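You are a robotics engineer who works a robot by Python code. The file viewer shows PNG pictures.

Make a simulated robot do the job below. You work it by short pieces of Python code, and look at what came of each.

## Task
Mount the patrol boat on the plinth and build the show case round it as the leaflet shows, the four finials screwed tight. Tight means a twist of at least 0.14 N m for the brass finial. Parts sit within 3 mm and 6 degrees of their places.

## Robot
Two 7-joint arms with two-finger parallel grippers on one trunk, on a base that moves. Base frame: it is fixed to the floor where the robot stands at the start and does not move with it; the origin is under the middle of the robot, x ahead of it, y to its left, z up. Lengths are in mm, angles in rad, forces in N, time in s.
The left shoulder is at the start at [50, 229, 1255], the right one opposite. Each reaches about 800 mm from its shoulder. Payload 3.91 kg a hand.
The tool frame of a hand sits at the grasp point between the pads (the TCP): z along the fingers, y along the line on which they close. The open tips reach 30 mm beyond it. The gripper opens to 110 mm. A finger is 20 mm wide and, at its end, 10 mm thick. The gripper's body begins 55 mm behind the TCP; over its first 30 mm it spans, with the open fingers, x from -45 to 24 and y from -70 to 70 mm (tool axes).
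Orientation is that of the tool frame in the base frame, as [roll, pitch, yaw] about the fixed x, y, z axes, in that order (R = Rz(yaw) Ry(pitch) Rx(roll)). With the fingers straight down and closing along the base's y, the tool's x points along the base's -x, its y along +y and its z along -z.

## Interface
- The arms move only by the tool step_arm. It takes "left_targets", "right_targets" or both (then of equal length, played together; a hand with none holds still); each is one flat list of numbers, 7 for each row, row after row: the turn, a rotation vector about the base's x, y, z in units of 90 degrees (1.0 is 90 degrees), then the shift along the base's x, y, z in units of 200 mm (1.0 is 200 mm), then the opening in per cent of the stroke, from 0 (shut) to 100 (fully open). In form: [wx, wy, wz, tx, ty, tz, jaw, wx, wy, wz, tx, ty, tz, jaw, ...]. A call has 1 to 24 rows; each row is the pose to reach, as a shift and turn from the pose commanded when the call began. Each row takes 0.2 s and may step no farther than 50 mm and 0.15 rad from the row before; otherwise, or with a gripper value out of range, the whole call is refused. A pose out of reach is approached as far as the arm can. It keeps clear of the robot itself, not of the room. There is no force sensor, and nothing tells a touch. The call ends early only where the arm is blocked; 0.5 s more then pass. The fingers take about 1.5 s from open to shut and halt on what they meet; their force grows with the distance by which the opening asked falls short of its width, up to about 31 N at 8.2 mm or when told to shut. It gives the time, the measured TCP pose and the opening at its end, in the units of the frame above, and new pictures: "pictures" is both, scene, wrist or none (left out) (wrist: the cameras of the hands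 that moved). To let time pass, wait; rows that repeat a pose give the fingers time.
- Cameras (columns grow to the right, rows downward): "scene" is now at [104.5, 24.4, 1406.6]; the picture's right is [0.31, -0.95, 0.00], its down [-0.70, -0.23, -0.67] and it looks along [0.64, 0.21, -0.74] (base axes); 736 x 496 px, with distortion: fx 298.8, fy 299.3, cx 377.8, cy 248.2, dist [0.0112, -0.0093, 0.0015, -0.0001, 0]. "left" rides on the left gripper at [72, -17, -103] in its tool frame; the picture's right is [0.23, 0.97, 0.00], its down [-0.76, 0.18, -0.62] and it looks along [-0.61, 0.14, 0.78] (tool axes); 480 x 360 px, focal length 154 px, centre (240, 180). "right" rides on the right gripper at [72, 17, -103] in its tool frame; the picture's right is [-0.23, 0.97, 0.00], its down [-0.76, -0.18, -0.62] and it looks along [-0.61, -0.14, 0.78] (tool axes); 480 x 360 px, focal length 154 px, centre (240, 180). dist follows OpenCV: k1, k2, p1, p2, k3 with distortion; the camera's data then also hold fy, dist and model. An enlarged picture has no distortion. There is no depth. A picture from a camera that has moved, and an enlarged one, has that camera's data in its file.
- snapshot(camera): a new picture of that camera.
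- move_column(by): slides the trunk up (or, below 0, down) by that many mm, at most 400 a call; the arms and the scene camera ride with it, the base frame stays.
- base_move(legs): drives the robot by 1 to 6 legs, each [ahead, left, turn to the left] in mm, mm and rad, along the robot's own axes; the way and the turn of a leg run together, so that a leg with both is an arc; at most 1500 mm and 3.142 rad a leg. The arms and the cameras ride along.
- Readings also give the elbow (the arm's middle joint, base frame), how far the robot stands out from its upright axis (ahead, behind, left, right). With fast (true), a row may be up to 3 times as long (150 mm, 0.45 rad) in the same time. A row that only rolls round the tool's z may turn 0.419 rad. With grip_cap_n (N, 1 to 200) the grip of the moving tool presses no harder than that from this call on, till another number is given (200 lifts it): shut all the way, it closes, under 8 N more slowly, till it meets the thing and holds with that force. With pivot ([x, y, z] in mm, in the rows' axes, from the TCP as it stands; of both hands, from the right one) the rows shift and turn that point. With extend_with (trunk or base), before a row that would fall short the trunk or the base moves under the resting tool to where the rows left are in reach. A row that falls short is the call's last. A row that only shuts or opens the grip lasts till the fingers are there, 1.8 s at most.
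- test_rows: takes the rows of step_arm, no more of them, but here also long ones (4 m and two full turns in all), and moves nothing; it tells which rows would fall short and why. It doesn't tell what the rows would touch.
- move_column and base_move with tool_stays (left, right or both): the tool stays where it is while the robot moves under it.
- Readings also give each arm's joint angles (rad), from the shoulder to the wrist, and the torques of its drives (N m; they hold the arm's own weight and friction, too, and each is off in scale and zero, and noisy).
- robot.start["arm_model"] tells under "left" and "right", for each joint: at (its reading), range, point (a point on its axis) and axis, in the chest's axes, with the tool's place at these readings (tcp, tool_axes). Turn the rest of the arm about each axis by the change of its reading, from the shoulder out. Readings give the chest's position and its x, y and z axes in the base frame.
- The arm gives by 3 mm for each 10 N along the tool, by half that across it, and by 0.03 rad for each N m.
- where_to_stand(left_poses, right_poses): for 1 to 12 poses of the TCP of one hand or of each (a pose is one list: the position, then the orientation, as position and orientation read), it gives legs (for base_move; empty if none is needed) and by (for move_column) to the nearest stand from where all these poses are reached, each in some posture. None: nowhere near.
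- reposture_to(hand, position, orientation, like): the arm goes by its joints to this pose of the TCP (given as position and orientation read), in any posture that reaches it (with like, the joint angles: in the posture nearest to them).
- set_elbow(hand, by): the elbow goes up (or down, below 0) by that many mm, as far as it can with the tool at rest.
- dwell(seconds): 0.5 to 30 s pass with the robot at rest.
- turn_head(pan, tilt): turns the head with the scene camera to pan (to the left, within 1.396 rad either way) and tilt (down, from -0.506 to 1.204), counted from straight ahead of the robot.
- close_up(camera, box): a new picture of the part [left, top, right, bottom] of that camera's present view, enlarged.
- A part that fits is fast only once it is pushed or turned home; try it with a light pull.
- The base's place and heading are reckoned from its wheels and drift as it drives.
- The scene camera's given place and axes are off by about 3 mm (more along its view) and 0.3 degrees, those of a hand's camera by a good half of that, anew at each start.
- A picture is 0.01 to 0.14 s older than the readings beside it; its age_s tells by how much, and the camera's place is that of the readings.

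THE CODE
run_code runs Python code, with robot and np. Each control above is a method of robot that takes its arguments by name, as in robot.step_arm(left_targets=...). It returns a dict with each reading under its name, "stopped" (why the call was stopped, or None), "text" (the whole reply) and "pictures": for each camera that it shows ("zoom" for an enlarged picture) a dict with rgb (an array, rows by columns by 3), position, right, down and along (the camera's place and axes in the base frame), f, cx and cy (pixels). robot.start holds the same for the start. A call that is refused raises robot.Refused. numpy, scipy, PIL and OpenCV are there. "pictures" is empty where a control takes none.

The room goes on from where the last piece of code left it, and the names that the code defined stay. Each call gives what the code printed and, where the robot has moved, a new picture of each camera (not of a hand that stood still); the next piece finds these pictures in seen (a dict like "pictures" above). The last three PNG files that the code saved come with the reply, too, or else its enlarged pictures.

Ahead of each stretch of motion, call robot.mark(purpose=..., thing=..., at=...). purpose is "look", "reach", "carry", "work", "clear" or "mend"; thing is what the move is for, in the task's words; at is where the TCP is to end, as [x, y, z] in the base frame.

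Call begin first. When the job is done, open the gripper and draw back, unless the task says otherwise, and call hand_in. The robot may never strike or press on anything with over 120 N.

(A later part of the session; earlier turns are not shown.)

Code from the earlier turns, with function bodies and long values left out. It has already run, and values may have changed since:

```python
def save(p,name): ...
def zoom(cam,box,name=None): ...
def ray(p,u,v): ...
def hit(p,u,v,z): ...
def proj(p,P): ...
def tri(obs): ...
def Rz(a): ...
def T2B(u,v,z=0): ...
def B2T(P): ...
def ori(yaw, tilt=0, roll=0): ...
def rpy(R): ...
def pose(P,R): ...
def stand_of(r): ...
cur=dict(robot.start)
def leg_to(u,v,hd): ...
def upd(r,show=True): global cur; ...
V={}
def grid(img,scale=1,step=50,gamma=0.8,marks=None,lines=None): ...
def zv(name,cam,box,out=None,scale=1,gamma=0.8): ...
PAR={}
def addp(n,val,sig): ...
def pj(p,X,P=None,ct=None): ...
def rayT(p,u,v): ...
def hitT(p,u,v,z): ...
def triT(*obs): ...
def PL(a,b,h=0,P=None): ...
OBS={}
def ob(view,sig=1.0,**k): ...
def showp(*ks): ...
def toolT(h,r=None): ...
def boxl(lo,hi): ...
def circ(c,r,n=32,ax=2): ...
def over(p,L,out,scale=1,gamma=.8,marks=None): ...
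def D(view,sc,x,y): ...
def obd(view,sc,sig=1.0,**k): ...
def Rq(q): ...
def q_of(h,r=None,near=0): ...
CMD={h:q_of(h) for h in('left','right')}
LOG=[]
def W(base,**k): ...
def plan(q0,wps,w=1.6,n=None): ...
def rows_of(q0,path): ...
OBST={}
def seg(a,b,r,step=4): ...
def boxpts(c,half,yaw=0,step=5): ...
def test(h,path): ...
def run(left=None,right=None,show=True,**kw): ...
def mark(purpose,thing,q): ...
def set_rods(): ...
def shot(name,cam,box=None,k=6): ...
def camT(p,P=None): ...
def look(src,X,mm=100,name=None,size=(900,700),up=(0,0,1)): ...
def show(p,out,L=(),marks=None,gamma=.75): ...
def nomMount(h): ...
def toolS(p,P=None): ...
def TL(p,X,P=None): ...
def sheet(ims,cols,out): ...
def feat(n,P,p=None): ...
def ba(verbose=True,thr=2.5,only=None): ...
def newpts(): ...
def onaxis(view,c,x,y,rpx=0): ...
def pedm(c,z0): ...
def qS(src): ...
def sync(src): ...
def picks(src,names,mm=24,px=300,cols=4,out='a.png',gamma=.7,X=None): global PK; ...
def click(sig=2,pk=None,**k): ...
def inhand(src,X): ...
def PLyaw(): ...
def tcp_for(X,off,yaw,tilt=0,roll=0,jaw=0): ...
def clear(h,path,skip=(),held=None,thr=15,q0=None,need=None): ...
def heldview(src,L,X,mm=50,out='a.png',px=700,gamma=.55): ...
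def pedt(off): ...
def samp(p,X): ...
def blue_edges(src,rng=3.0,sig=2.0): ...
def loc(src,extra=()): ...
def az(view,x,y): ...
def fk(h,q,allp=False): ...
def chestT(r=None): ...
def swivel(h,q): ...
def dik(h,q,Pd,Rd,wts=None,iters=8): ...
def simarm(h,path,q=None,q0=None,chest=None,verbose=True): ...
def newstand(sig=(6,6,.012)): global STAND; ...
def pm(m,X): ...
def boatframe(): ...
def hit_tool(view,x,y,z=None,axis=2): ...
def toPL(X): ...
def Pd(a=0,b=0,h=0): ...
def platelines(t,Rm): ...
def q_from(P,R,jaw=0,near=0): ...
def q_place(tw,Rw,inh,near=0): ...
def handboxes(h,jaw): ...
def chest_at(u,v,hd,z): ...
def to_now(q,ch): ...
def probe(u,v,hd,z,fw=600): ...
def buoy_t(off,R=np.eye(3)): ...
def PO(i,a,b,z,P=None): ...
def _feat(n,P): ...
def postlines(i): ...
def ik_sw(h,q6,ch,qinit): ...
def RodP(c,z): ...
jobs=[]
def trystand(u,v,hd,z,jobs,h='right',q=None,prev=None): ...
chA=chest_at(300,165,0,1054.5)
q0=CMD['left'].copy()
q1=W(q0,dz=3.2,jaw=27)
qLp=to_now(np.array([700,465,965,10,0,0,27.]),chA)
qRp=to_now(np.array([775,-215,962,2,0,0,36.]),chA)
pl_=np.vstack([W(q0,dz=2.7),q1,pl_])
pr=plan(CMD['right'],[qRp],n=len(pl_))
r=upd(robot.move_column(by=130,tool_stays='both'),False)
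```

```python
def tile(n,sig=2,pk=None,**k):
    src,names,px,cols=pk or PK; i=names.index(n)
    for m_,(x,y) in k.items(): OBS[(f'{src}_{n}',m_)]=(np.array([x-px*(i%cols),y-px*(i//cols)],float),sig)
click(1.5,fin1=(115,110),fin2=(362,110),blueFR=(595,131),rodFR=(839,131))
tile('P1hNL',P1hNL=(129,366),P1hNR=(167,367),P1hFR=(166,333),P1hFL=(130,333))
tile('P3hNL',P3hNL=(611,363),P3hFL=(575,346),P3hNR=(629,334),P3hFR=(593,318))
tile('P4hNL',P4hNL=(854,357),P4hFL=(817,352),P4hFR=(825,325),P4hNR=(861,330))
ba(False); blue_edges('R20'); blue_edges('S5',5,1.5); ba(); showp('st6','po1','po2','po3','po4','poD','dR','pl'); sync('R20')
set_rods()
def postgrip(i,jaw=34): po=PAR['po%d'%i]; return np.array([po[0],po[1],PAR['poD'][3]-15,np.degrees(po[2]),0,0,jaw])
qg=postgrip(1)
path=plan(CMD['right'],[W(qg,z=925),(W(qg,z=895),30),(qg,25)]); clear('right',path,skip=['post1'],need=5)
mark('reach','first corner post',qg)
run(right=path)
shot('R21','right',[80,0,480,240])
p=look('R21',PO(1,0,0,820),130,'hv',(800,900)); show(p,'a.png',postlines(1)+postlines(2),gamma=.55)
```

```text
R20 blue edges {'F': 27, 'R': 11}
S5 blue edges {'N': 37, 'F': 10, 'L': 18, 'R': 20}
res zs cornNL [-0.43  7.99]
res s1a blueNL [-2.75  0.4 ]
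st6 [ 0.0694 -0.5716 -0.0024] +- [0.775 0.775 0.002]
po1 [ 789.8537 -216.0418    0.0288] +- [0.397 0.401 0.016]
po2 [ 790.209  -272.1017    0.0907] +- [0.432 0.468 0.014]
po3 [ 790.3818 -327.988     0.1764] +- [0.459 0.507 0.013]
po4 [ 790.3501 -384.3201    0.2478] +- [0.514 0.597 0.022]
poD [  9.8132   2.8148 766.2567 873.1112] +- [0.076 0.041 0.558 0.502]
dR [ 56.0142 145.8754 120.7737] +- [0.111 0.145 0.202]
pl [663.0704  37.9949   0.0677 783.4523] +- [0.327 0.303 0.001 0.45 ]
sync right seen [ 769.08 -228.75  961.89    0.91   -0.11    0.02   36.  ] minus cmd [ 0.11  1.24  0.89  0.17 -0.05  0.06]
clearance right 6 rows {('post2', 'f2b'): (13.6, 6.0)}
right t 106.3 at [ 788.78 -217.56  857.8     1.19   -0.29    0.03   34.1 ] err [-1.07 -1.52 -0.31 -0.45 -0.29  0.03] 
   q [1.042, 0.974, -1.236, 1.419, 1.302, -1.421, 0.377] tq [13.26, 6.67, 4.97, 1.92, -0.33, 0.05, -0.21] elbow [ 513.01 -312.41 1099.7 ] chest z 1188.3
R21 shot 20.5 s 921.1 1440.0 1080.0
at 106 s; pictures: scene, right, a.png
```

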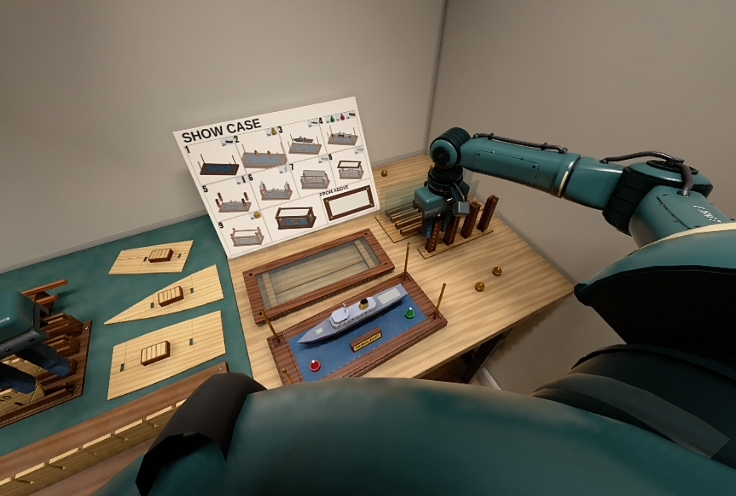

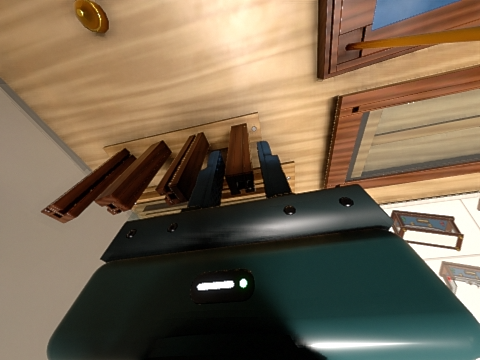

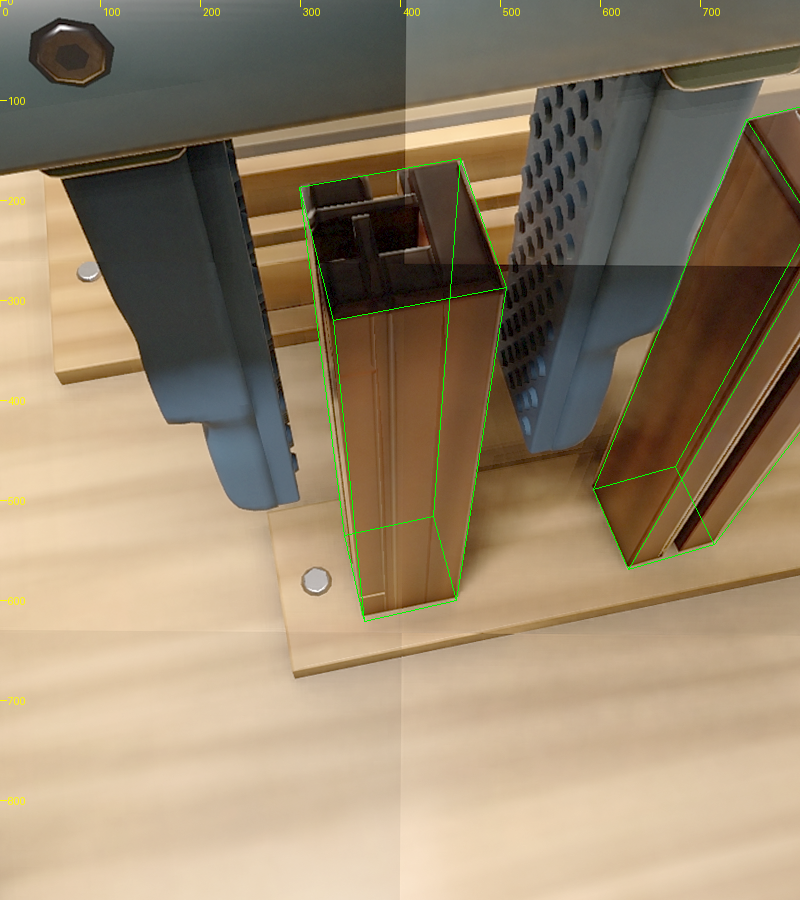

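```python
V['R21a']=V['hv']
ob('R21a',1.5,P1hNL=(381,259),P1hNR=(430,250),P1hFR=(415,207),P1hFL=(371,215),P1bNL=(364,617),P1bNR=(456,597),P2bNL=(629,567),P2bNR=(714,543),P2bFL=(594,489))
blue_edges('R21'); ba(); showp('po1','poD'); sync('R21'); qg=postgrip(1)
run(right=[qg,W(qg,jaw=0)])
shot('R22','right',[160,60,320,240])
def postin(t,Rm):
    d=PAR['poD']; return [l@Rm.T+t for l in boxl([-10,-10,0],[10,10,d[3]-d[2]])+boxl([-d[1],-d[1],d[3]-d[2]],[d[1],d[1],d[3]-d[2]])]
o,R=toolS('R21'); RZ=np.diag([-1.,1,-1])
inP=(np.array([0,0,(o[2]-PAR['poD'][2])]),RZ.copy())
def postview(src,inh,out='a.png'):
    o,R=toolS(src); ims=[]
    for n,h in(('t',PAR['poD'][3]-PAR['poD'][2]),('b',0)):
        p=look(src,TL(src,inh[0]+inh[1]@[0,0,h]),36,src+n,(450,450),up=-R[:,2]); g=p['rgb'].astype(float); g=np.clip(g*min(4,240/np.percentile(g,97)),0,255)
        m_=[TL(src,inh[0]+inh[1]@[a*r_,b*r_,h]) for a in(1,-1) for b in(1,-1) for r_ in([PAR['poD'][1]] if h else [PAR['poD'][0]])]
        ims.append(grid(g,1,50,.6,marks=pj(p,np.array(m_))))
    sheet(ims,2,out)
postview('R22',inP)
```

```text
R21 blue edges {'F': 7}
res zs cornNL [-0.44  8.  ]
res s1a blueNL [-2.75  0.42]
po1 [ 789.8808 -216.0541    0.028 ] +- [0.395 0.398 0.011]
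poD [  9.79     2.846  766.2095 873.0844] +- [0.064 0.036 0.552 0.495]
sync right seen [ 790.   -216.54  857.72    1.54   -0.29    0.08   34.  ] minus cmd [ 0.14 -0.49 -0.39 -0.11 -0.29  0.08]
right t 107.1 at [ 789.76 -216.83  859.2     1.66    0.34   -0.15   19.4 ] err [-0.13 -0.77  1.12  0.06  0.34 -0.15] 
   q [1.042, 0.976, -1.237, 1.431, 1.295, -1.417, 0.377] tq [13.98, 5.52, 5.09, 1.44, -0.19, -0.02, -0.21] elbow [ 511.23 -315.34 1099.1 ] chest z 1188.3
R22 shot 5.5 s 921.1 1440.0 1080.0
at 107 s; pictures: scene, right, a.png
```

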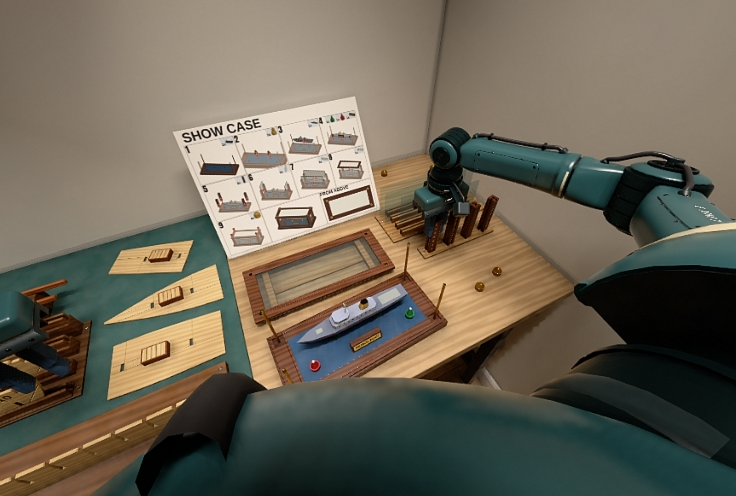

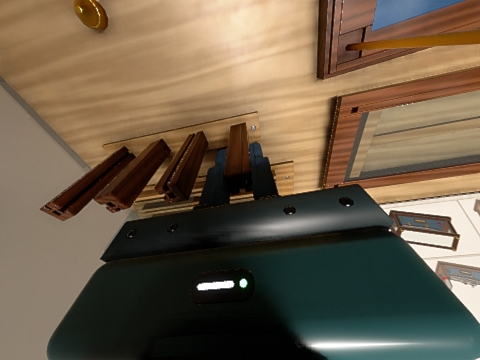

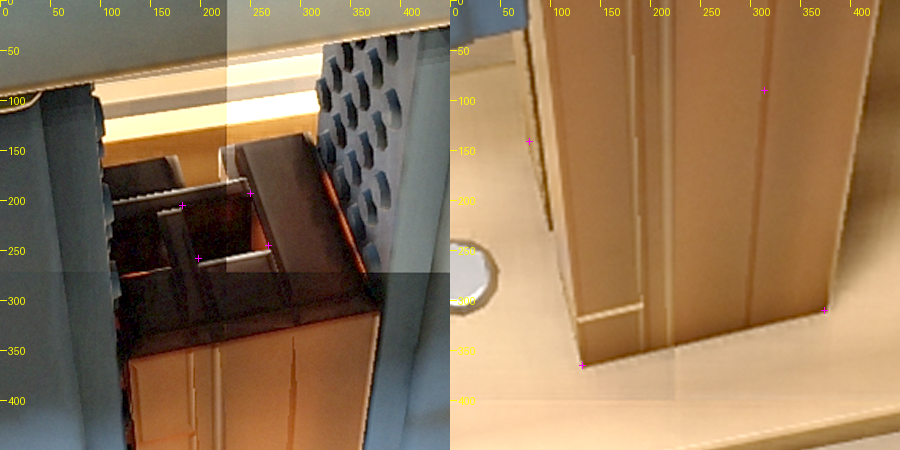

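```python
def rodtop(c): return feat('rod'+c,PAR)
def carry_post(i,c,inh):
    OBST.pop('post%d'%i,None); q0=CMD['right'].copy(); T=rodtop(c)
    qh=q_place(T+[0,0,7],Rz(PAR['pl'][2]),inh); zt=qh[2]+9
    d=qh[:2]-q0[:2]; d/=np.linalg.norm(d)
    path=plan(q0,[(W(q0,dz=20),15),(W(q0,z=zt-25),44),W(q0,z=zt,d=[*(d*25),0]),W(qh,z=zt,d=[*(-d*12),0]),(qh,15)])
    clear('right',path,skip=['rod'+c],held=([-10,-10,-15],[10,10,inh[0][2]+2]),need=5); simarm('right',path)
    mark('carry','corner post',qh); run(right=path); return qh
qh=carry_post(1,'NR',inP)
shot('R23','right'); blue_edges('R23'); loc('R23'); print(qS('R23')-CMD['right'])
postview('R23',inP,'b.png')
def rodlines(c): T=rodtop(c); return [np.array([T+[0,0,-125],T]),circ(T+[0,0,-12],2.4)]
show(look('R23',rodtop('NR')+[0,0,-40],150,'hv',(700,700)),'a.png',rodlines('NR'))
```

```text
clearance right 11 rows {}
sim right end q [ 1.18  1.27 -1.12  2.35  1.54 -1.7   0.97] swivel 82 elbow end [ 448.12 -356.99 1154.14] min v -357.0 min z 1100.0 miss 0.0
right t 109.8 at [ 618.69 -109.86 1003.4     3.95    0.06   -0.09   19.4 ] err [ 1.61  1.48  0.67  0.07  0.06 -0.09] 
   q [1.201, 1.26, -1.141, 2.344, 1.543, -1.703, 0.97] tq [8.25, 4.6, 4.58, -0.12, -0.09, 0.0, -0.24] elbow [ 451.05 -354.54 1155.  ] chest z 1187.3
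R23 shot 19.6 s 921.1 1440.0 1080.0
R23 blue edges {'N': 40, 'F': 14, 'L': 15, 'R': 15}
shot corr [ 0.72 -0.09 -0.56] [-0.14  1.27 -1.84] sd [0.48 0.43 0.41]
[ 1.22  1.08 -0.08  0.15  0.   -0.04  0.  ]
at 110 s; pictures: scene, right, b.png, a.png
```

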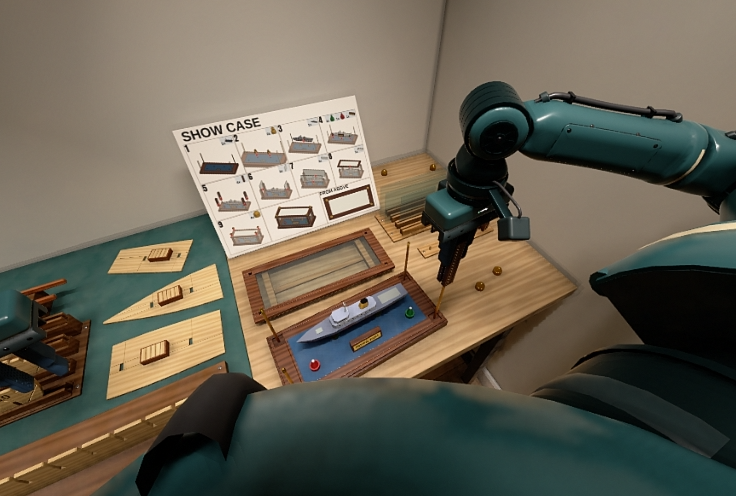

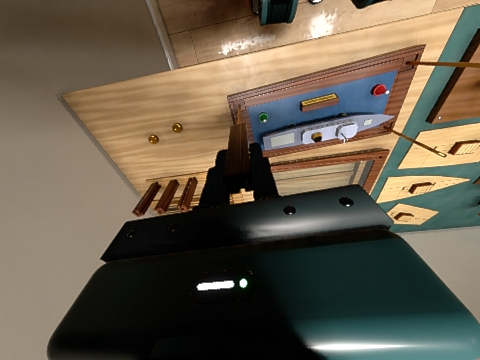

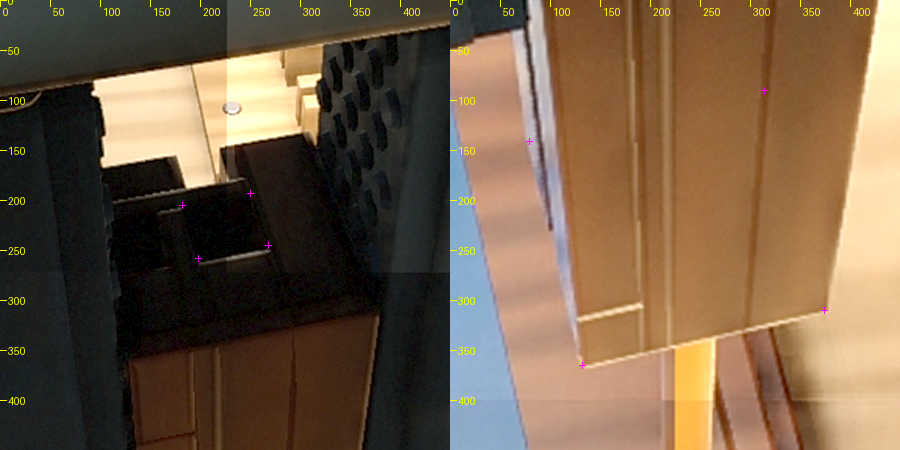

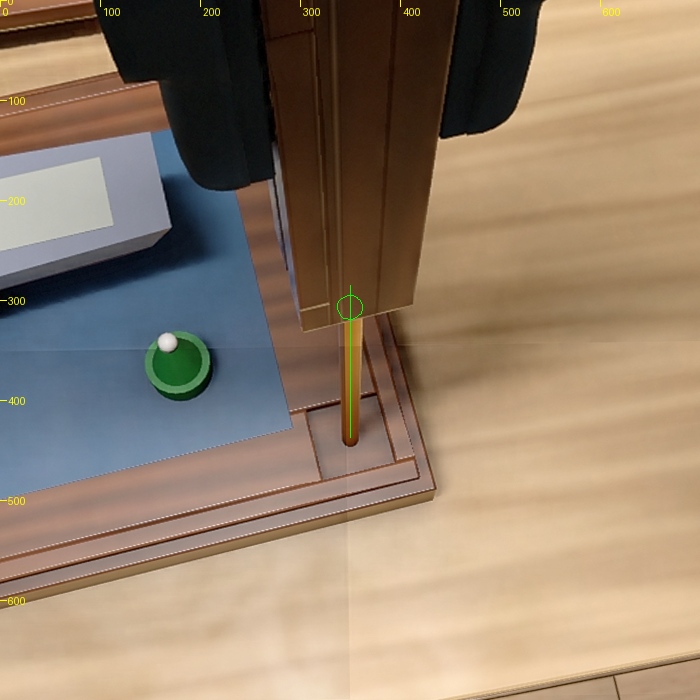

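```python
_feat3=_feat
def _feat(n,P):
    if n.startswith('lnr'): T=_feat3('rod'+n[3:],P); return np.array([T,T+[0,0,-120]])
    return _feat3(n,P)
def rod_axis(src,c,zs,sig=1.0,show_=False):
    """centre of the rod's outline at depths zs under its tip, by its two edges"""
    p=V[src]; o,R=camT(p); T=rodtop(c); pts=[]; dbg=[]
    for dz in zs:
        X=T+[0,0,-dz]; n=np.cross([0,0,1],X-o); n/=np.linalg.norm(n); s=np.linspace(-5,5,201)
        if (X-o)@R[:,2]<20: continue
        c_=np.mean([samp(p,X+[0,0,e]+s[:,None]*n)[0] for e in(-1.5,-.75,0,.75,1.5)],0)
        if c_.sum(1).min()<30: continue
        f=np.log(c_+8); f=np.c_[f.mean(1),2*(f[:,0]-f[:,2]),2*(f[:,1]-f[:,2])]; from scipy.ndimage import gaussian_filter1d as gf
        g=np.linalg.norm(gf(f,3,axis=0,order=1),axis=1); best=max((min(g[i-w],g[i+w])+.3*(g[i-w]+g[i+w]),i,w) for w in range(41,48) for i in range(60,141))
        pts.append(pj(p,X+s[best[1]]*n)[0]); dbg.append((dz,round(s[best[1]],2),best[2]*.05))
    d=np.array(dbg)
    if len(d)<3: print('rod',c,'not seen'); return
    k=np.abs(d[:,1]-np.median(d[:,1]))<.35
    if k.sum()>=max(3,.5*len(d)): OBS[(src,'lnr'+c)]=(np.array(pts)[k],sig*1.5)
    print('rod',c,'offsets',d[:,1],'r',np.median(d[:,2]),'used',int(k.sum()))
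rod_axis('R23','NR',range(50,115,8)); rod_axis('R23','FL',range(15,110,12)); rod_axis('R23','NL',range(15,110,12)); rod_axis('R23','FR',range(15,110,12))
loc('R23'); print(qS('R23')-CMD['right'])
picks('R23',['rodFL','rodNL','fin1','fin2'],px=200,mm=20)
```

```text
rod NR offsets [-1.25  0.05  0.05  0.05  0.05  0.05  0.05  0.05  0.1 ] r 2.1 used 8
rod FL offsets [-0.05 -0.05  0.    0.    0.05  0.1   0.1   0.15] r 2.225 used 8
rod NL offsets [-0.15 -0.15 -0.1  -0.1  -0.05 -0.05 -0.05] r 2.15 used 7
rod FR not seen
shot corr [ 0.6  -0.19 -0.53] [ 0.    0.87 -1.79] sd [0.44 0.38 0.4 ]
[ 1.11  1.04 -0.02  0.15  0.02 -0.05  0.  ]
at 110 s; pictures: a.png
```

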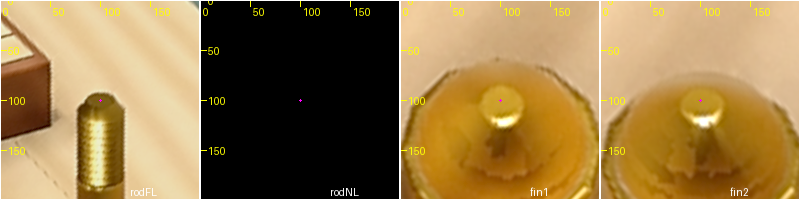

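```python
def thread_post(src,c,inh):
    sync(src); T=rodtop(c); Rw=Rz(PAR['pl'][2]); q=lambda z:q_place([T[0],T[1],z],Rw,inh)
    seat=q(PAR['pl'][3]-4.4); mark('work','corner post down its rod',seat)
    run(right=[q(T[2]+5),q(T[2]+2),q(T[2]-1),q(T[2]-4)])
    e=LOG[-1][3][2]-LOG[-1][2][2]
    if e>2.8: print('NOT STARTED',e); return None
    run(right=plan(CMD['right'],[(W(seat,dz=14),24),(W(seat,dz=5),6),(W(seat,dz=-1),3.5)],w=1.2)); return seat
seat=thread_post('R23','NR',inP)
shot('R24','right'); blue_edges('R24'); loc('R24'); print(toPL(TL('R24',inP[0])),qS('R24')-CMD['right'])
postview('R24',inP,'b.png')
```

```text
sync right seen [ 618.19 -110.3  1002.71    4.04    0.02   -0.05    0.  ] minus cmd [ 1.11  1.04 -0.02  0.15  0.02 -0.05]
right t 110.9 at [ 616.91 -113.01  991.7     3.95    0.06    0.03   19.4 ] err [-0.16 -1.66 -0.03  0.07  0.06  0.03] 
   q [1.173, 1.272, -1.155, 2.347, 1.51, -1.674, 0.962] tq [7.81, 5.12, 4.39, 0.74, -0.27, 0.01, -0.2] elbow [ 446.47 -358.06 1151.7 ] chest z 1187.3
right t 112.8 at [ 616.74 -111.94  872.5     3.9     0.4    -0.09   19.4 ] err [-0.33 -0.59  2.95  0.01  0.4  -0.09] 
   q [0.944, 1.227, -1.358, 2.251, 1.164, -1.405, 0.949] tq [3.97, 4.76, 2.72, 1.46, 0.05, 0.06, -0.21] elbow [ 447.08 -352.4  1117.8 ] chest z 1187.6
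R24 shot 20.4 s 921.1 1440.0 1080.0
R24 blue edges {'N': 38, 'L': 8}
shot corr [ 1.    0.15 -0.07] [-0.67 -1.73 -0.72] sd [0.41 0.62 0.56]
[ -56.28 -146.44   -2.15] [-0.95 -0.55  3.25  0.07  0.44 -0.04  0.  ]
at 113 s; pictures: scene, right, b.png
```

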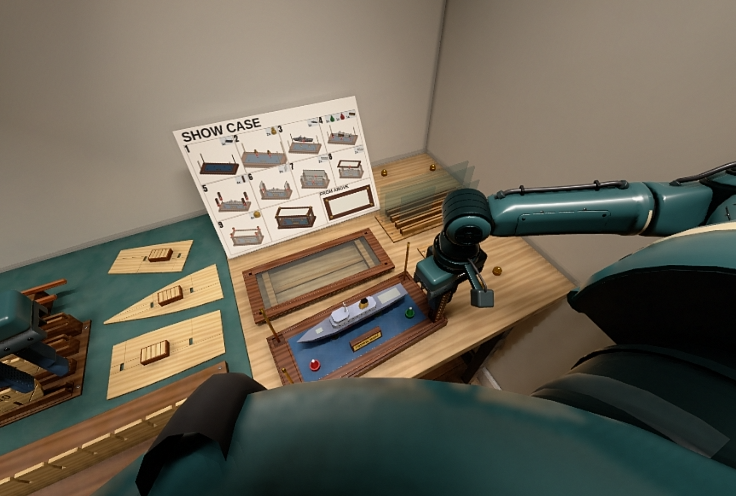

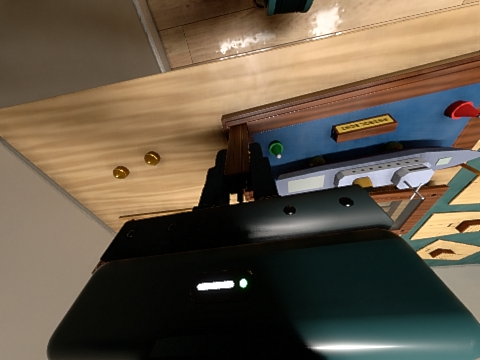

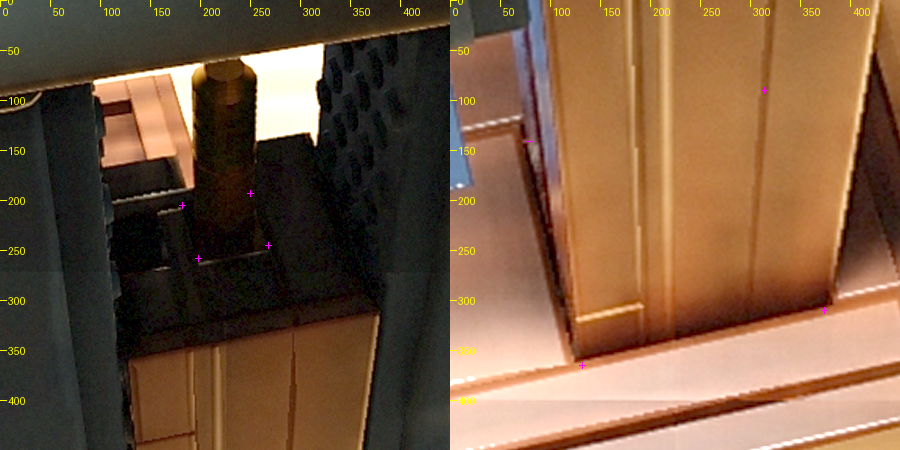

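```python
ZPT=PAR['pl'][3]-2.2+106.9
def next_post(cprev,i):
    T=rodtop(cprev); OBST['P'+cprev]=boxpts([T[0],T[1],(ZPT+783)/2],[10,10,(ZPT-783)/2],PAR['pl'][2],4)
    q0=CMD['right'].copy(); q1=W(q0,dz=3,jaw=34); qg=postgrip(i); d=qg[:2]-q1[:2]; d/=np.linalg.norm(d)
    path=plan(q1,[(W(q1,z=935),35),W(q1,z=953,d=[*(d*15),0]),W(qg,z=945,d=[*(-d*15),0]),(W(qg,z=905),35),(qg,22)])
    clear('right',path,skip=['post%d'%i,'P'+cprev],q0=q1,need=5); simarm('right',path)
    mark('clear','corner post',W(q1,z=950)); run(right=[W(q0,dz=2.5),q1],show=False)
    mark('reach','corner post',qg); run(right=np.vstack([path,W(qg,jaw=0)]))
next_post('NR',2)
shot('R25','right',[160,60,320,240])
inP=(np.array([0,0,cur['right_position'][2]-PAR['poD'][2]]),RZ.copy()); print(inP[0])
postview('R25',inP,'b.png')
```

```text
clearance right 12 rows {('rodNR', 'f1'): (5.6, 2.75), ('rodNR', 'f2'): (13.8, 0.25), ('rodNR', 'f1b'): (13.5, 1.75), ('rodNR', 'f2b'): (13.8, 0.25), ('post3', 'f2b'): (13.1, 10.25)}
sim right end q [ 1.07  1.03 -1.26  1.31  1.36 -1.38  0.15] swivel 87 elbow end [ 500.32 -323.98 1108.6 ] min v -358.0 min z 1109.0 miss 0.0
right t 116.8 at [ 788.39 -272.98  858.4     5.1     0.29    0.09   19.5 ] err [-1.82 -0.82  0.32 -0.34  0.29  0.09] 
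   q [1.056, 1.038, -1.244, 1.323, 1.356, -1.382, 0.154] tq [13.25, 6.42, 4.99, 1.12, -0.3, -0.06, -0.21] elbow [ 497.19 -321.99 1108.6 ] chest z 1187.4
R25 shot 4.3 s 921.1 1440.0 1080.0
[ 0.    0.   92.19]
at 117 s; pictures: scene, right, b.png
```

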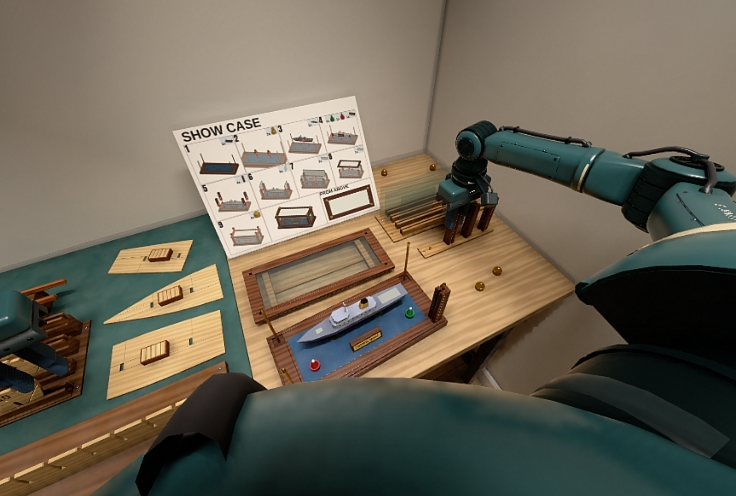

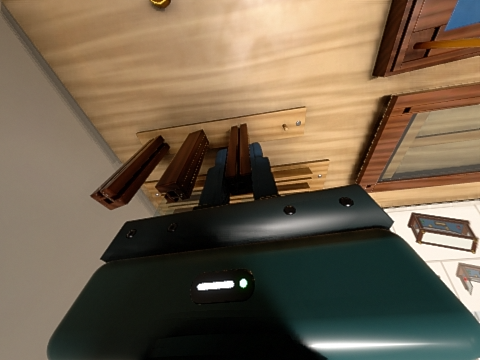

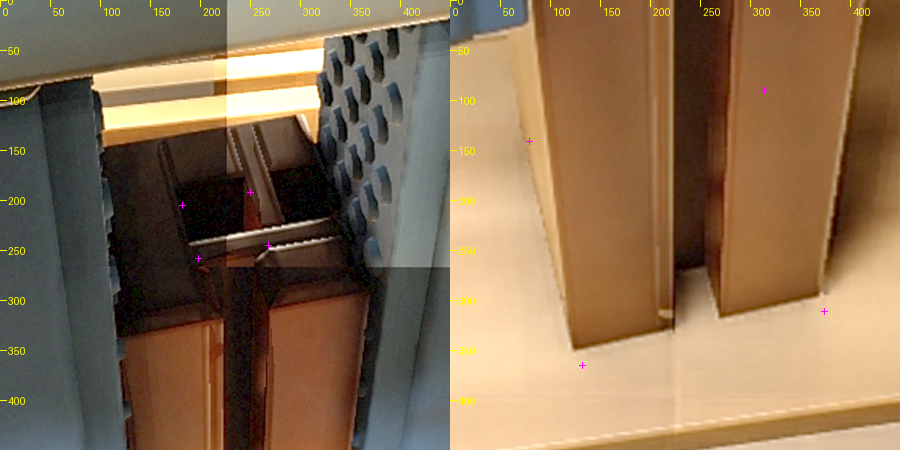

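```python
inP[0][0]=-1.4
qh=carry_post(2,'FL',inP)
def locrods(src,cs,tgt=None):
    blue_edges(src); loc(src)
    for c in cs: rod_axis(src,c,range(58,115,8) if c==tgt else range(15,110,12))
    loc(src); print(qS(src)-CMD[V[src]['cam']])
shot('R26','right'); locrods('R26',['FL','NL','FR'],'FL')
postview('R26',inP,'b.png')
```

```text
clearance right 17 rows {}
sim right end q [ 1.35  0.16 -1.31  1.67  1.37 -1.81  1.37] swivel 72 elbow end [ 650.64 -100.04 1125.71] min v -334.0 min z 1109.0 miss 0.0
right t 120.7 at [ 706.9   187.13 1004.5     3.95    0.29   -0.26   19.5 ] err [-0.77 -0.13  1.09  0.07  0.29 -0.26] 
   q [1.417, 0.169, -1.375, 1.674, 1.429, -1.758, 1.389] tq [15.37, 0.19, 5.18, 0.62, -0.28, -0.07, -0.24] elbow [ 655.17 -103.53 1142.  ] chest z 1185.8
R26 shot 22.0 s 921.1 1440.0 1080.0
R26 blue edges {'N': 33, 'F': 40, 'L': 13, 'R': 12}
shot corr [0.08 0.54 0.62] [ 1.22 -0.58 -1.23] sd [0.46 0.43 0.38]
rod FL offsets [0.35 0.1  0.15 0.2  0.1  0.15 0.15 0.15] r 2.1 used 8
rod NL offsets [-0.15 -0.05  0.15 -0.1  -0.1  -0.1  -0.1  -0.1 ] r 2.35 used 8
rod FR offsets [-0.2  -0.1  -0.1  -0.1  -0.1  -0.05 -0.05 -0.05] r 2.15 used 8
shot corr [0.19 0.5  0.58] [ 1.09 -0.27 -0.99] sd [0.36 0.37 0.36]
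[-1.34 -0.48  0.77  0.2   0.32 -0.33  0.  ]
at 121 s; pictures: scene, right, b.png
```

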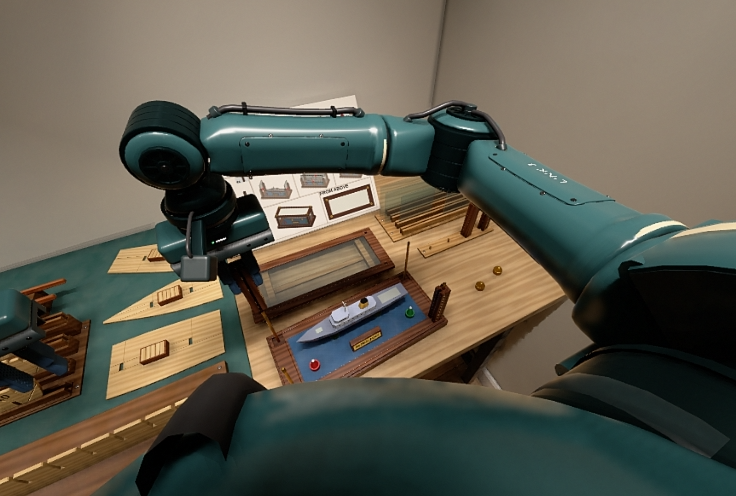

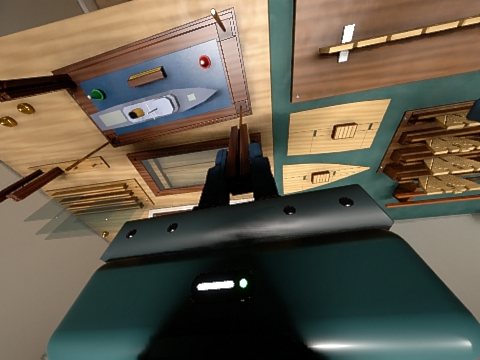

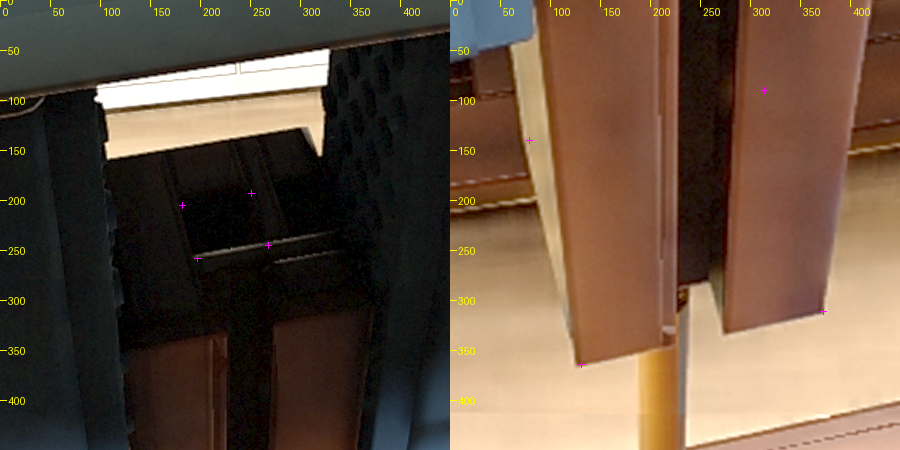

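```python
inP[0][1]=.25; inP[0][0]=-1.3
seat=thread_post('R26','FL',inP)
shot('R27','right',[0,0,400,240]); blue_edges('R27'); loc('R27'); h_=toPL(TL('R27',inP[0])); print(h_)
postview('R27',inP,'a.png')
if seat is not None and h_[2]<-1.3:
    next_post('FL',3)
    shot('R28','right',[160,60,320,240])
    inP=(np.array([0,0,cur['right_position'][2]-PAR['poD'][2]]),RZ.copy()); print(inP[0])
    postview('R28',inP,'b.png')
```

```text
sync right seen [ 706.32  186.78 1004.18    4.09    0.32   -0.33    0.  ] minus cmd [-1.34 -0.48  0.77  0.2   0.32 -0.33]
right t 121.7 at [707.35 187.14 991.6    3.44   0.06   0.26  19.5 ] err [-0.44  0.12 -0.81 -0.45  0.06  0.26] 
   q [1.393, 0.176, -1.386, 1.67, 1.408, -1.733, 1.386] tq [15.33, 0.8, 5.19, 1.33, -0.36, 0.05, -0.18] elbow [ 653.39 -102.61 1135.4 ] chest z 1185.9
right t 123.7 at [707.96 187.52 874.     3.44   0.17   0.15  19.5 ] err [ 0.18  0.5   3.76 -0.45  0.17  0.15] 
   q [1.204, 0.176, -1.541, 1.585, 1.208, -1.538, 1.33] tq [11.84, -0.46, 3.98, 0.82, -0.51, 0.38, -0.24] elbow [ 638.66 -104.99 1079.1 ] chest z 1189.2
R27 shot 19.4 s 921.1 1440.0 1080.0
R27 blue edges {'N': 32, 'F': 29, 'L': 14, 'R': 5}
shot corr [-0.8   0.3   0.73] [-0.2   0.65 -0.46] sd [0.33 0.25 0.26]
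[ 55.93 146.35  -2.41]
clearance right 19 rows {('rodFL', 'f1'): (3.4, 2.75), ('rodFL', 'f2'): (14.0, 0.25), ('rodFL', 'f1b'): (12.3, 2.25), ('rodFL', 'f2b'): (14.0, 0.25), ('post4', 'f2b'): (12.2, 19.0)}
Traceback (most recent call last):
  File "code99", line 6, in <module>
    next_post('FL',3)
    ~~~~~~~~~^^^^^^^^
  File "code97", line 6, in next_post
    clear('right',path,skip=['post%d'%i,'P'+cprev],q0=q1,need=5); simarm('right',path)
    ~~~~~^^^^^^^^^^^^^^^^^^^^^^^^^^^^^^^^^^^^^^^^^^^^^^^^^^^^^^^
  File "code30", line 10, in clear
    if need is not None and m<need: raise RuntimeError('too near')
                                    ^^^^^^^^^^^^^^^^^^^^^^^^^^^^^^
RuntimeError: too near
at 124 s; pictures: scene, right, a.png
```

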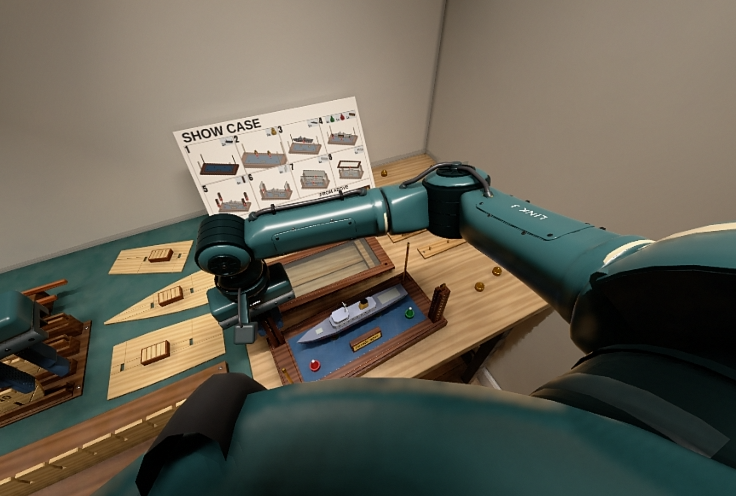

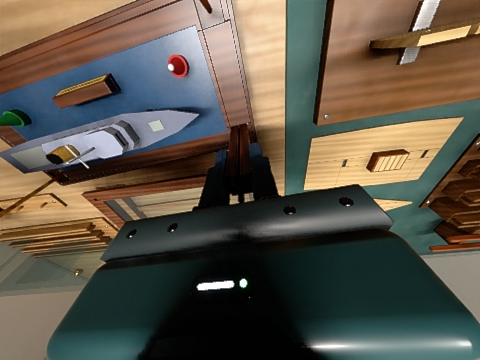

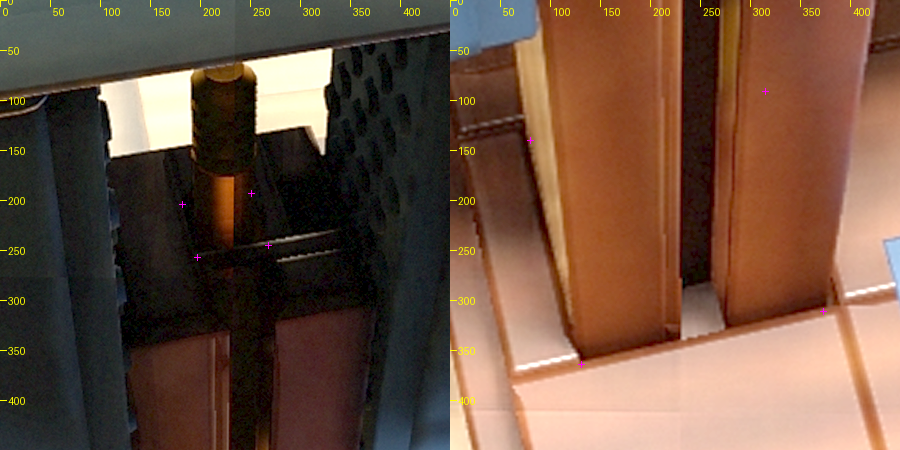

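```python
def next_post(cprev,i):
    T=rodtop(cprev); OBST['P'+cprev]=boxpts([T[0],T[1],(ZPT+783)/2],[10,10,(ZPT-783)/2],PAR['pl'][2],4)
    q0=CMD['right'].copy(); q1=W(q0,dz=3,jaw=34); qg=postgrip(i); d=qg[:2]-q1[:2]; d/=np.linalg.norm(d)
    path=plan(q1,[(W(q1,z=950),35),W(q1,z=962,d=[*(d*20),0]),W(qg,z=952,d=[*(-d*15),0]),(W(qg,z=905),35),(qg,22)])
    clear('right',path,skip=['post%d'%i,'P'+cprev],q0=q1,need=6); simarm('right',path)
    mark('clear','corner post',W(q1,z=950)); run(right=[W(q0,dz=2.5),q1],show=False)
    mark('reach','corner post',qg); run(right=np.vstack([path,W(qg,jaw=0)]))
next_post('FL',3)
shot('R28','right',[160,60,320,240])
inP=(np.array([0,0,cur['right_position'][2]-PAR['poD'][2]]),RZ.copy()); print(inP[0])
postview('R28',inP,'b.png')
```

```text
clearance right 19 rows {('rodFL', 'f1'): (8.7, 2.75), ('rodFL', 'f2'): (14.0, 0.25), ('rodFL', 'f1b'): (13.6, 1.75), ('rodFL', 'f2b'): (14.0, 0.25), ('post4', 'f2b'): (12.2, 19.0)}
sim right end q [ 1.15  1.06 -1.38  1.15  1.46 -1.32 -0.11] swivel 93 elbow end [ 499.39 -328.07 1123.53] min v -340.0 min z 1084.0 miss 0.0
right t 129.3 at [ 790.66 -327.94  855.8     9.91    0.11    0.26   19.8 ] err [ 0.25  0.1  -2.28 -0.2   0.11  0.26] 
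   q [1.141, 1.052, -1.372, 1.136, 1.461, -1.323, -0.115] tq [13.71, 6.12, 4.66, 0.59, -0.27, -0.03, -0.21] elbow [ 501.93 -327.25 1122.1 ] chest z 1189.6
R28 shot 5.5 s 921.1 1440.0 1080.0
[ 0.    0.   89.59]
at 129 s; pictures: scene, right, b.png
```

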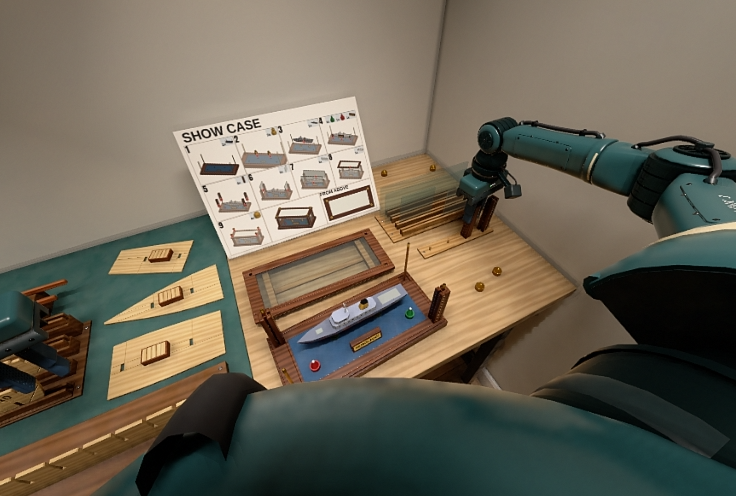

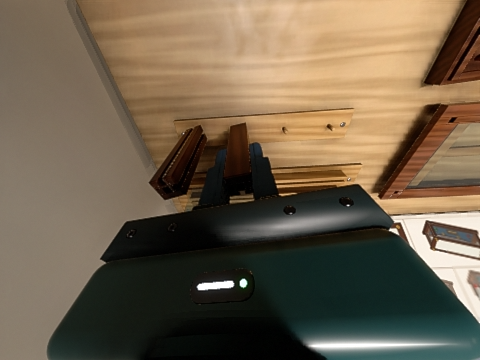

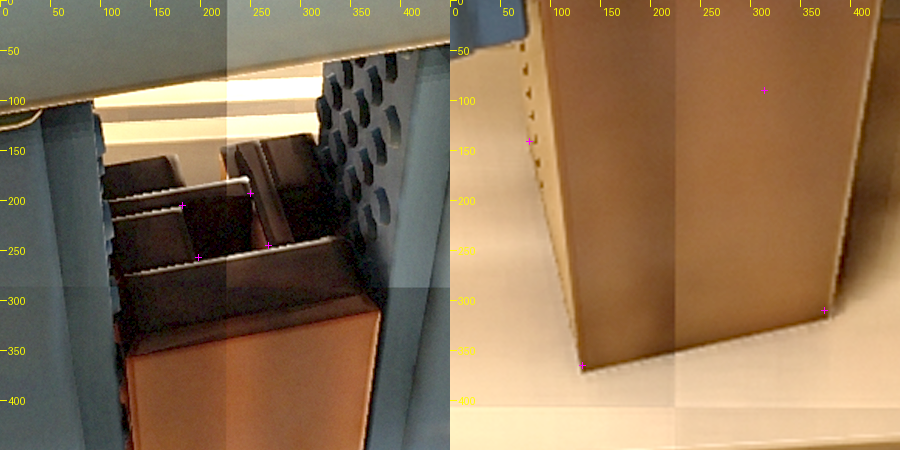

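```python
inP[0][:2]=[.35,-.15]
qh=carry_post(3,'NL',inP)
shot('R29','right'); locrods('R29',['NL','FR'],'NL')
postview('R29',inP,'b.png')
```

```text
clearance right 19 rows {('rodFR', 'held'): (14.2, 10.0)}
sim right end q [ 1.4   0.2  -1.43  2.05  1.48 -1.74  1.75] swivel 79 elbow end [ 651.26 -111.68 1141.18] min v -347.0 min z 1125.0 miss 0.0
right t 133.6 at [ 597.09  180.45 1000.4     3.78   -0.11    0.21   19.8 ] err [-0.55  0.52 -0.41 -0.1  -0.11  0.21] 
   q [1.421, 0.199, -1.431, 2.054, 1.491, -1.731, 1.756] tq [12.39, 1.24, 5.17, 0.87, -0.27, 0.04, -0.22] elbow [ 653.61 -109.09 1141.7 ] chest z 1185.7
R29 shot 20.4 s 921.1 1440.0 1080.0
R29 blue edges {'N': 40, 'F': 4, 'L': 4, 'R': 11}
res R29 lnbF 5.055109781104402
shot corr [ 0.97  0.54 -0.51] [ 0.45 -0.95  1.36] sd [0.47 0.5  0.53]
rod NL offsets [-0.15 -0.15 -0.1  -0.05 -0.1  -0.1  -0.1   0.  ] r 2.15 used 8
rod FR offsets [-0.3  -0.15 -0.15 -0.1  -0.2  -0.05  0.    0.05] r 2.125 used 8
res R29 lnbF 5.053531838433617
shot corr [ 0.96  0.68 -0.47] [ 0.16 -0.8   1.55] sd [0.44 0.42 0.49]
[-0.88  0.4  -0.91  0.03 -0.04  0.27  0.  ]
at 134 s; pictures: scene, right, b.png
```

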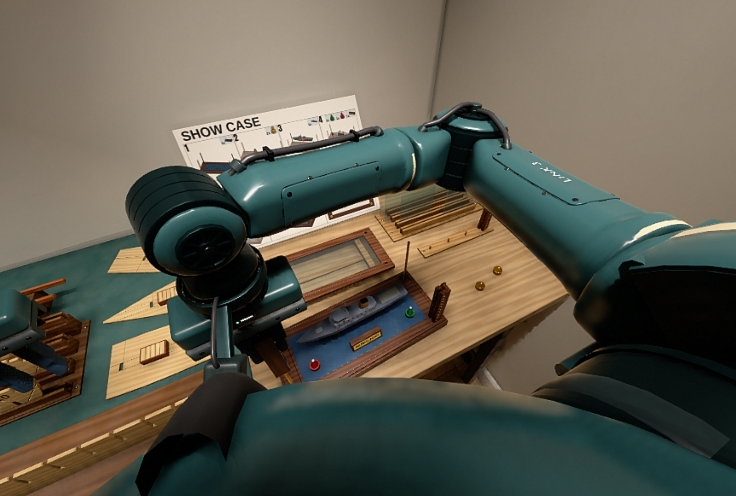

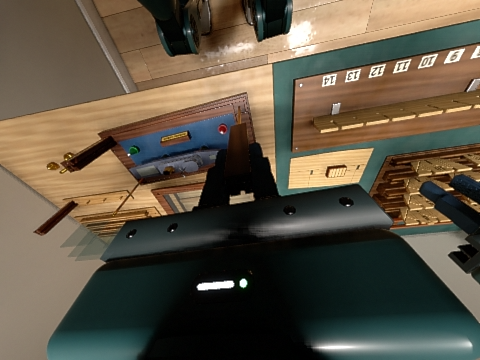

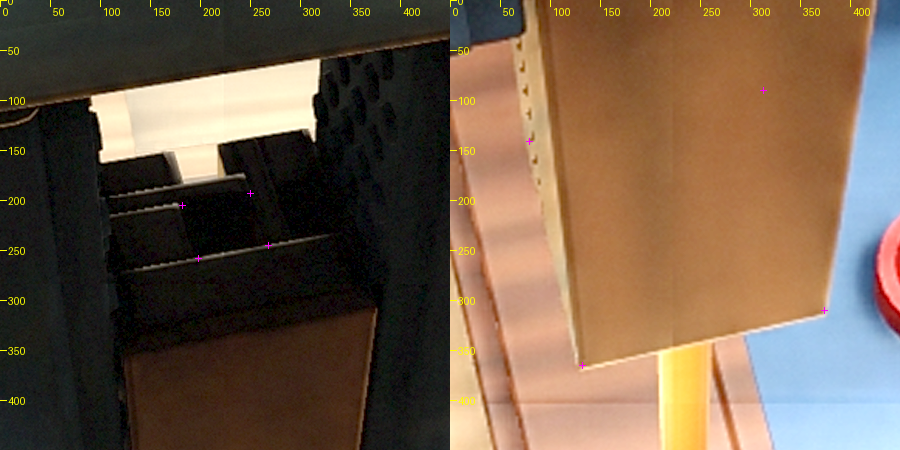

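```python
del OBS[('R29','lnbF')]; loc('R29')
seat=thread_post('R29','NL',inP)
shot('R30','right',[0,0,400,240]); blue_edges('R30'); loc('R30'); h_=toPL(TL('R30',inP[0])); print(h_)
postview('R30',inP,'a.png')
if seat is not None and h_[2]<-1.0:
    next_post('NL',4)
    shot('R31','right',[160,60,320,240])
    inP=(np.array([0,0,cur['right_position'][2]-PAR['poD'][2]]),RZ.copy()); print(inP[0])
    postview('R31',inP,'b.png')
```

```text
shot corr [ 0.81  0.45 -0.14] [ 1.11 -1.2   1.5 ] sd [0.44 0.42 0.5 ]
sync right seen [ 596.61  180.26 1000.27    3.91    0.      0.31    0.  ] minus cmd [-1.03  0.32 -0.54  0.03  0.    0.31]
right t 134.8 at [599.71 179.69 990.6    3.78  -0.4    0.32  19.8 ] err [ 2.07 -0.25  0.79 -0.1  -0.4   0.32] 
   q [1.401, 0.208, -1.45, 2.049, 1.468, -1.716, 1.74] tq [12.91, 0.78, 4.99, 0.7, -0.69, -0.18, -0.17] elbow [ 651.76 -113.85 1135.2 ] chest z 1185.7
right t 136.8 at [597.24 178.62 871.     3.78   0.11   0.09  19.8 ] err [-0.4  -1.31  3.36 -0.1   0.11  0.09] 
   q [1.216, 0.222, -1.681, 1.965, 1.178, -1.534, 1.688] tq [10.19, 0.2, 3.8, 0.83, -0.55, 0.07, -0.24] elbow [ 633.89 -115.9  1078.3 ] chest z 1185.8
R30 shot 16.5 s 921.1 1440.0 1080.0
R30 blue edges {'N': 40, 'R': 12}
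shot corr [0.28 0.15 0.13] [ 0.67 -0.27 -1.1 ] sd [0.5  0.56 0.56]
[-55.37 144.53  -3.23]
clearance right 21 rows {('rodNL', 'f1'): (9.8, 2.75), ('rodNL', 'f2'): (13.6, 0.25), ('rodNL', 'f1b'): (14.0, 2.0), ('rodNL', 'f2b'): (13.6, 0.25)}
sim right end q [ 1.21  1.05 -1.46  0.94  1.55 -1.3  -0.38] swivel 96 elbow end [ 506.35 -326.54 1127.86] min v -353.0 min z 1083.0 miss 0.0
right t 143.1 at [ 791.56 -383.71  857.9    13.69    0.11   -0.15   19.9 ] err [ 1.18  0.67 -0.18 -0.57  0.11 -0.15] 
   q [1.196, 1.031, -1.436, 0.918, 1.532, -1.302, -0.379] tq [12.66, 6.71, 4.07, 0.4, -0.2, -0.05, -0.2] elbow [ 507.99 -323.86 1124.4 ] chest z 1190.0
R31 shot 6.7 s 921.1 1440.0 1080.0
[ 0.    0.   91.69]
at 143 s; pictures: scene, right, a.png, b.png
```

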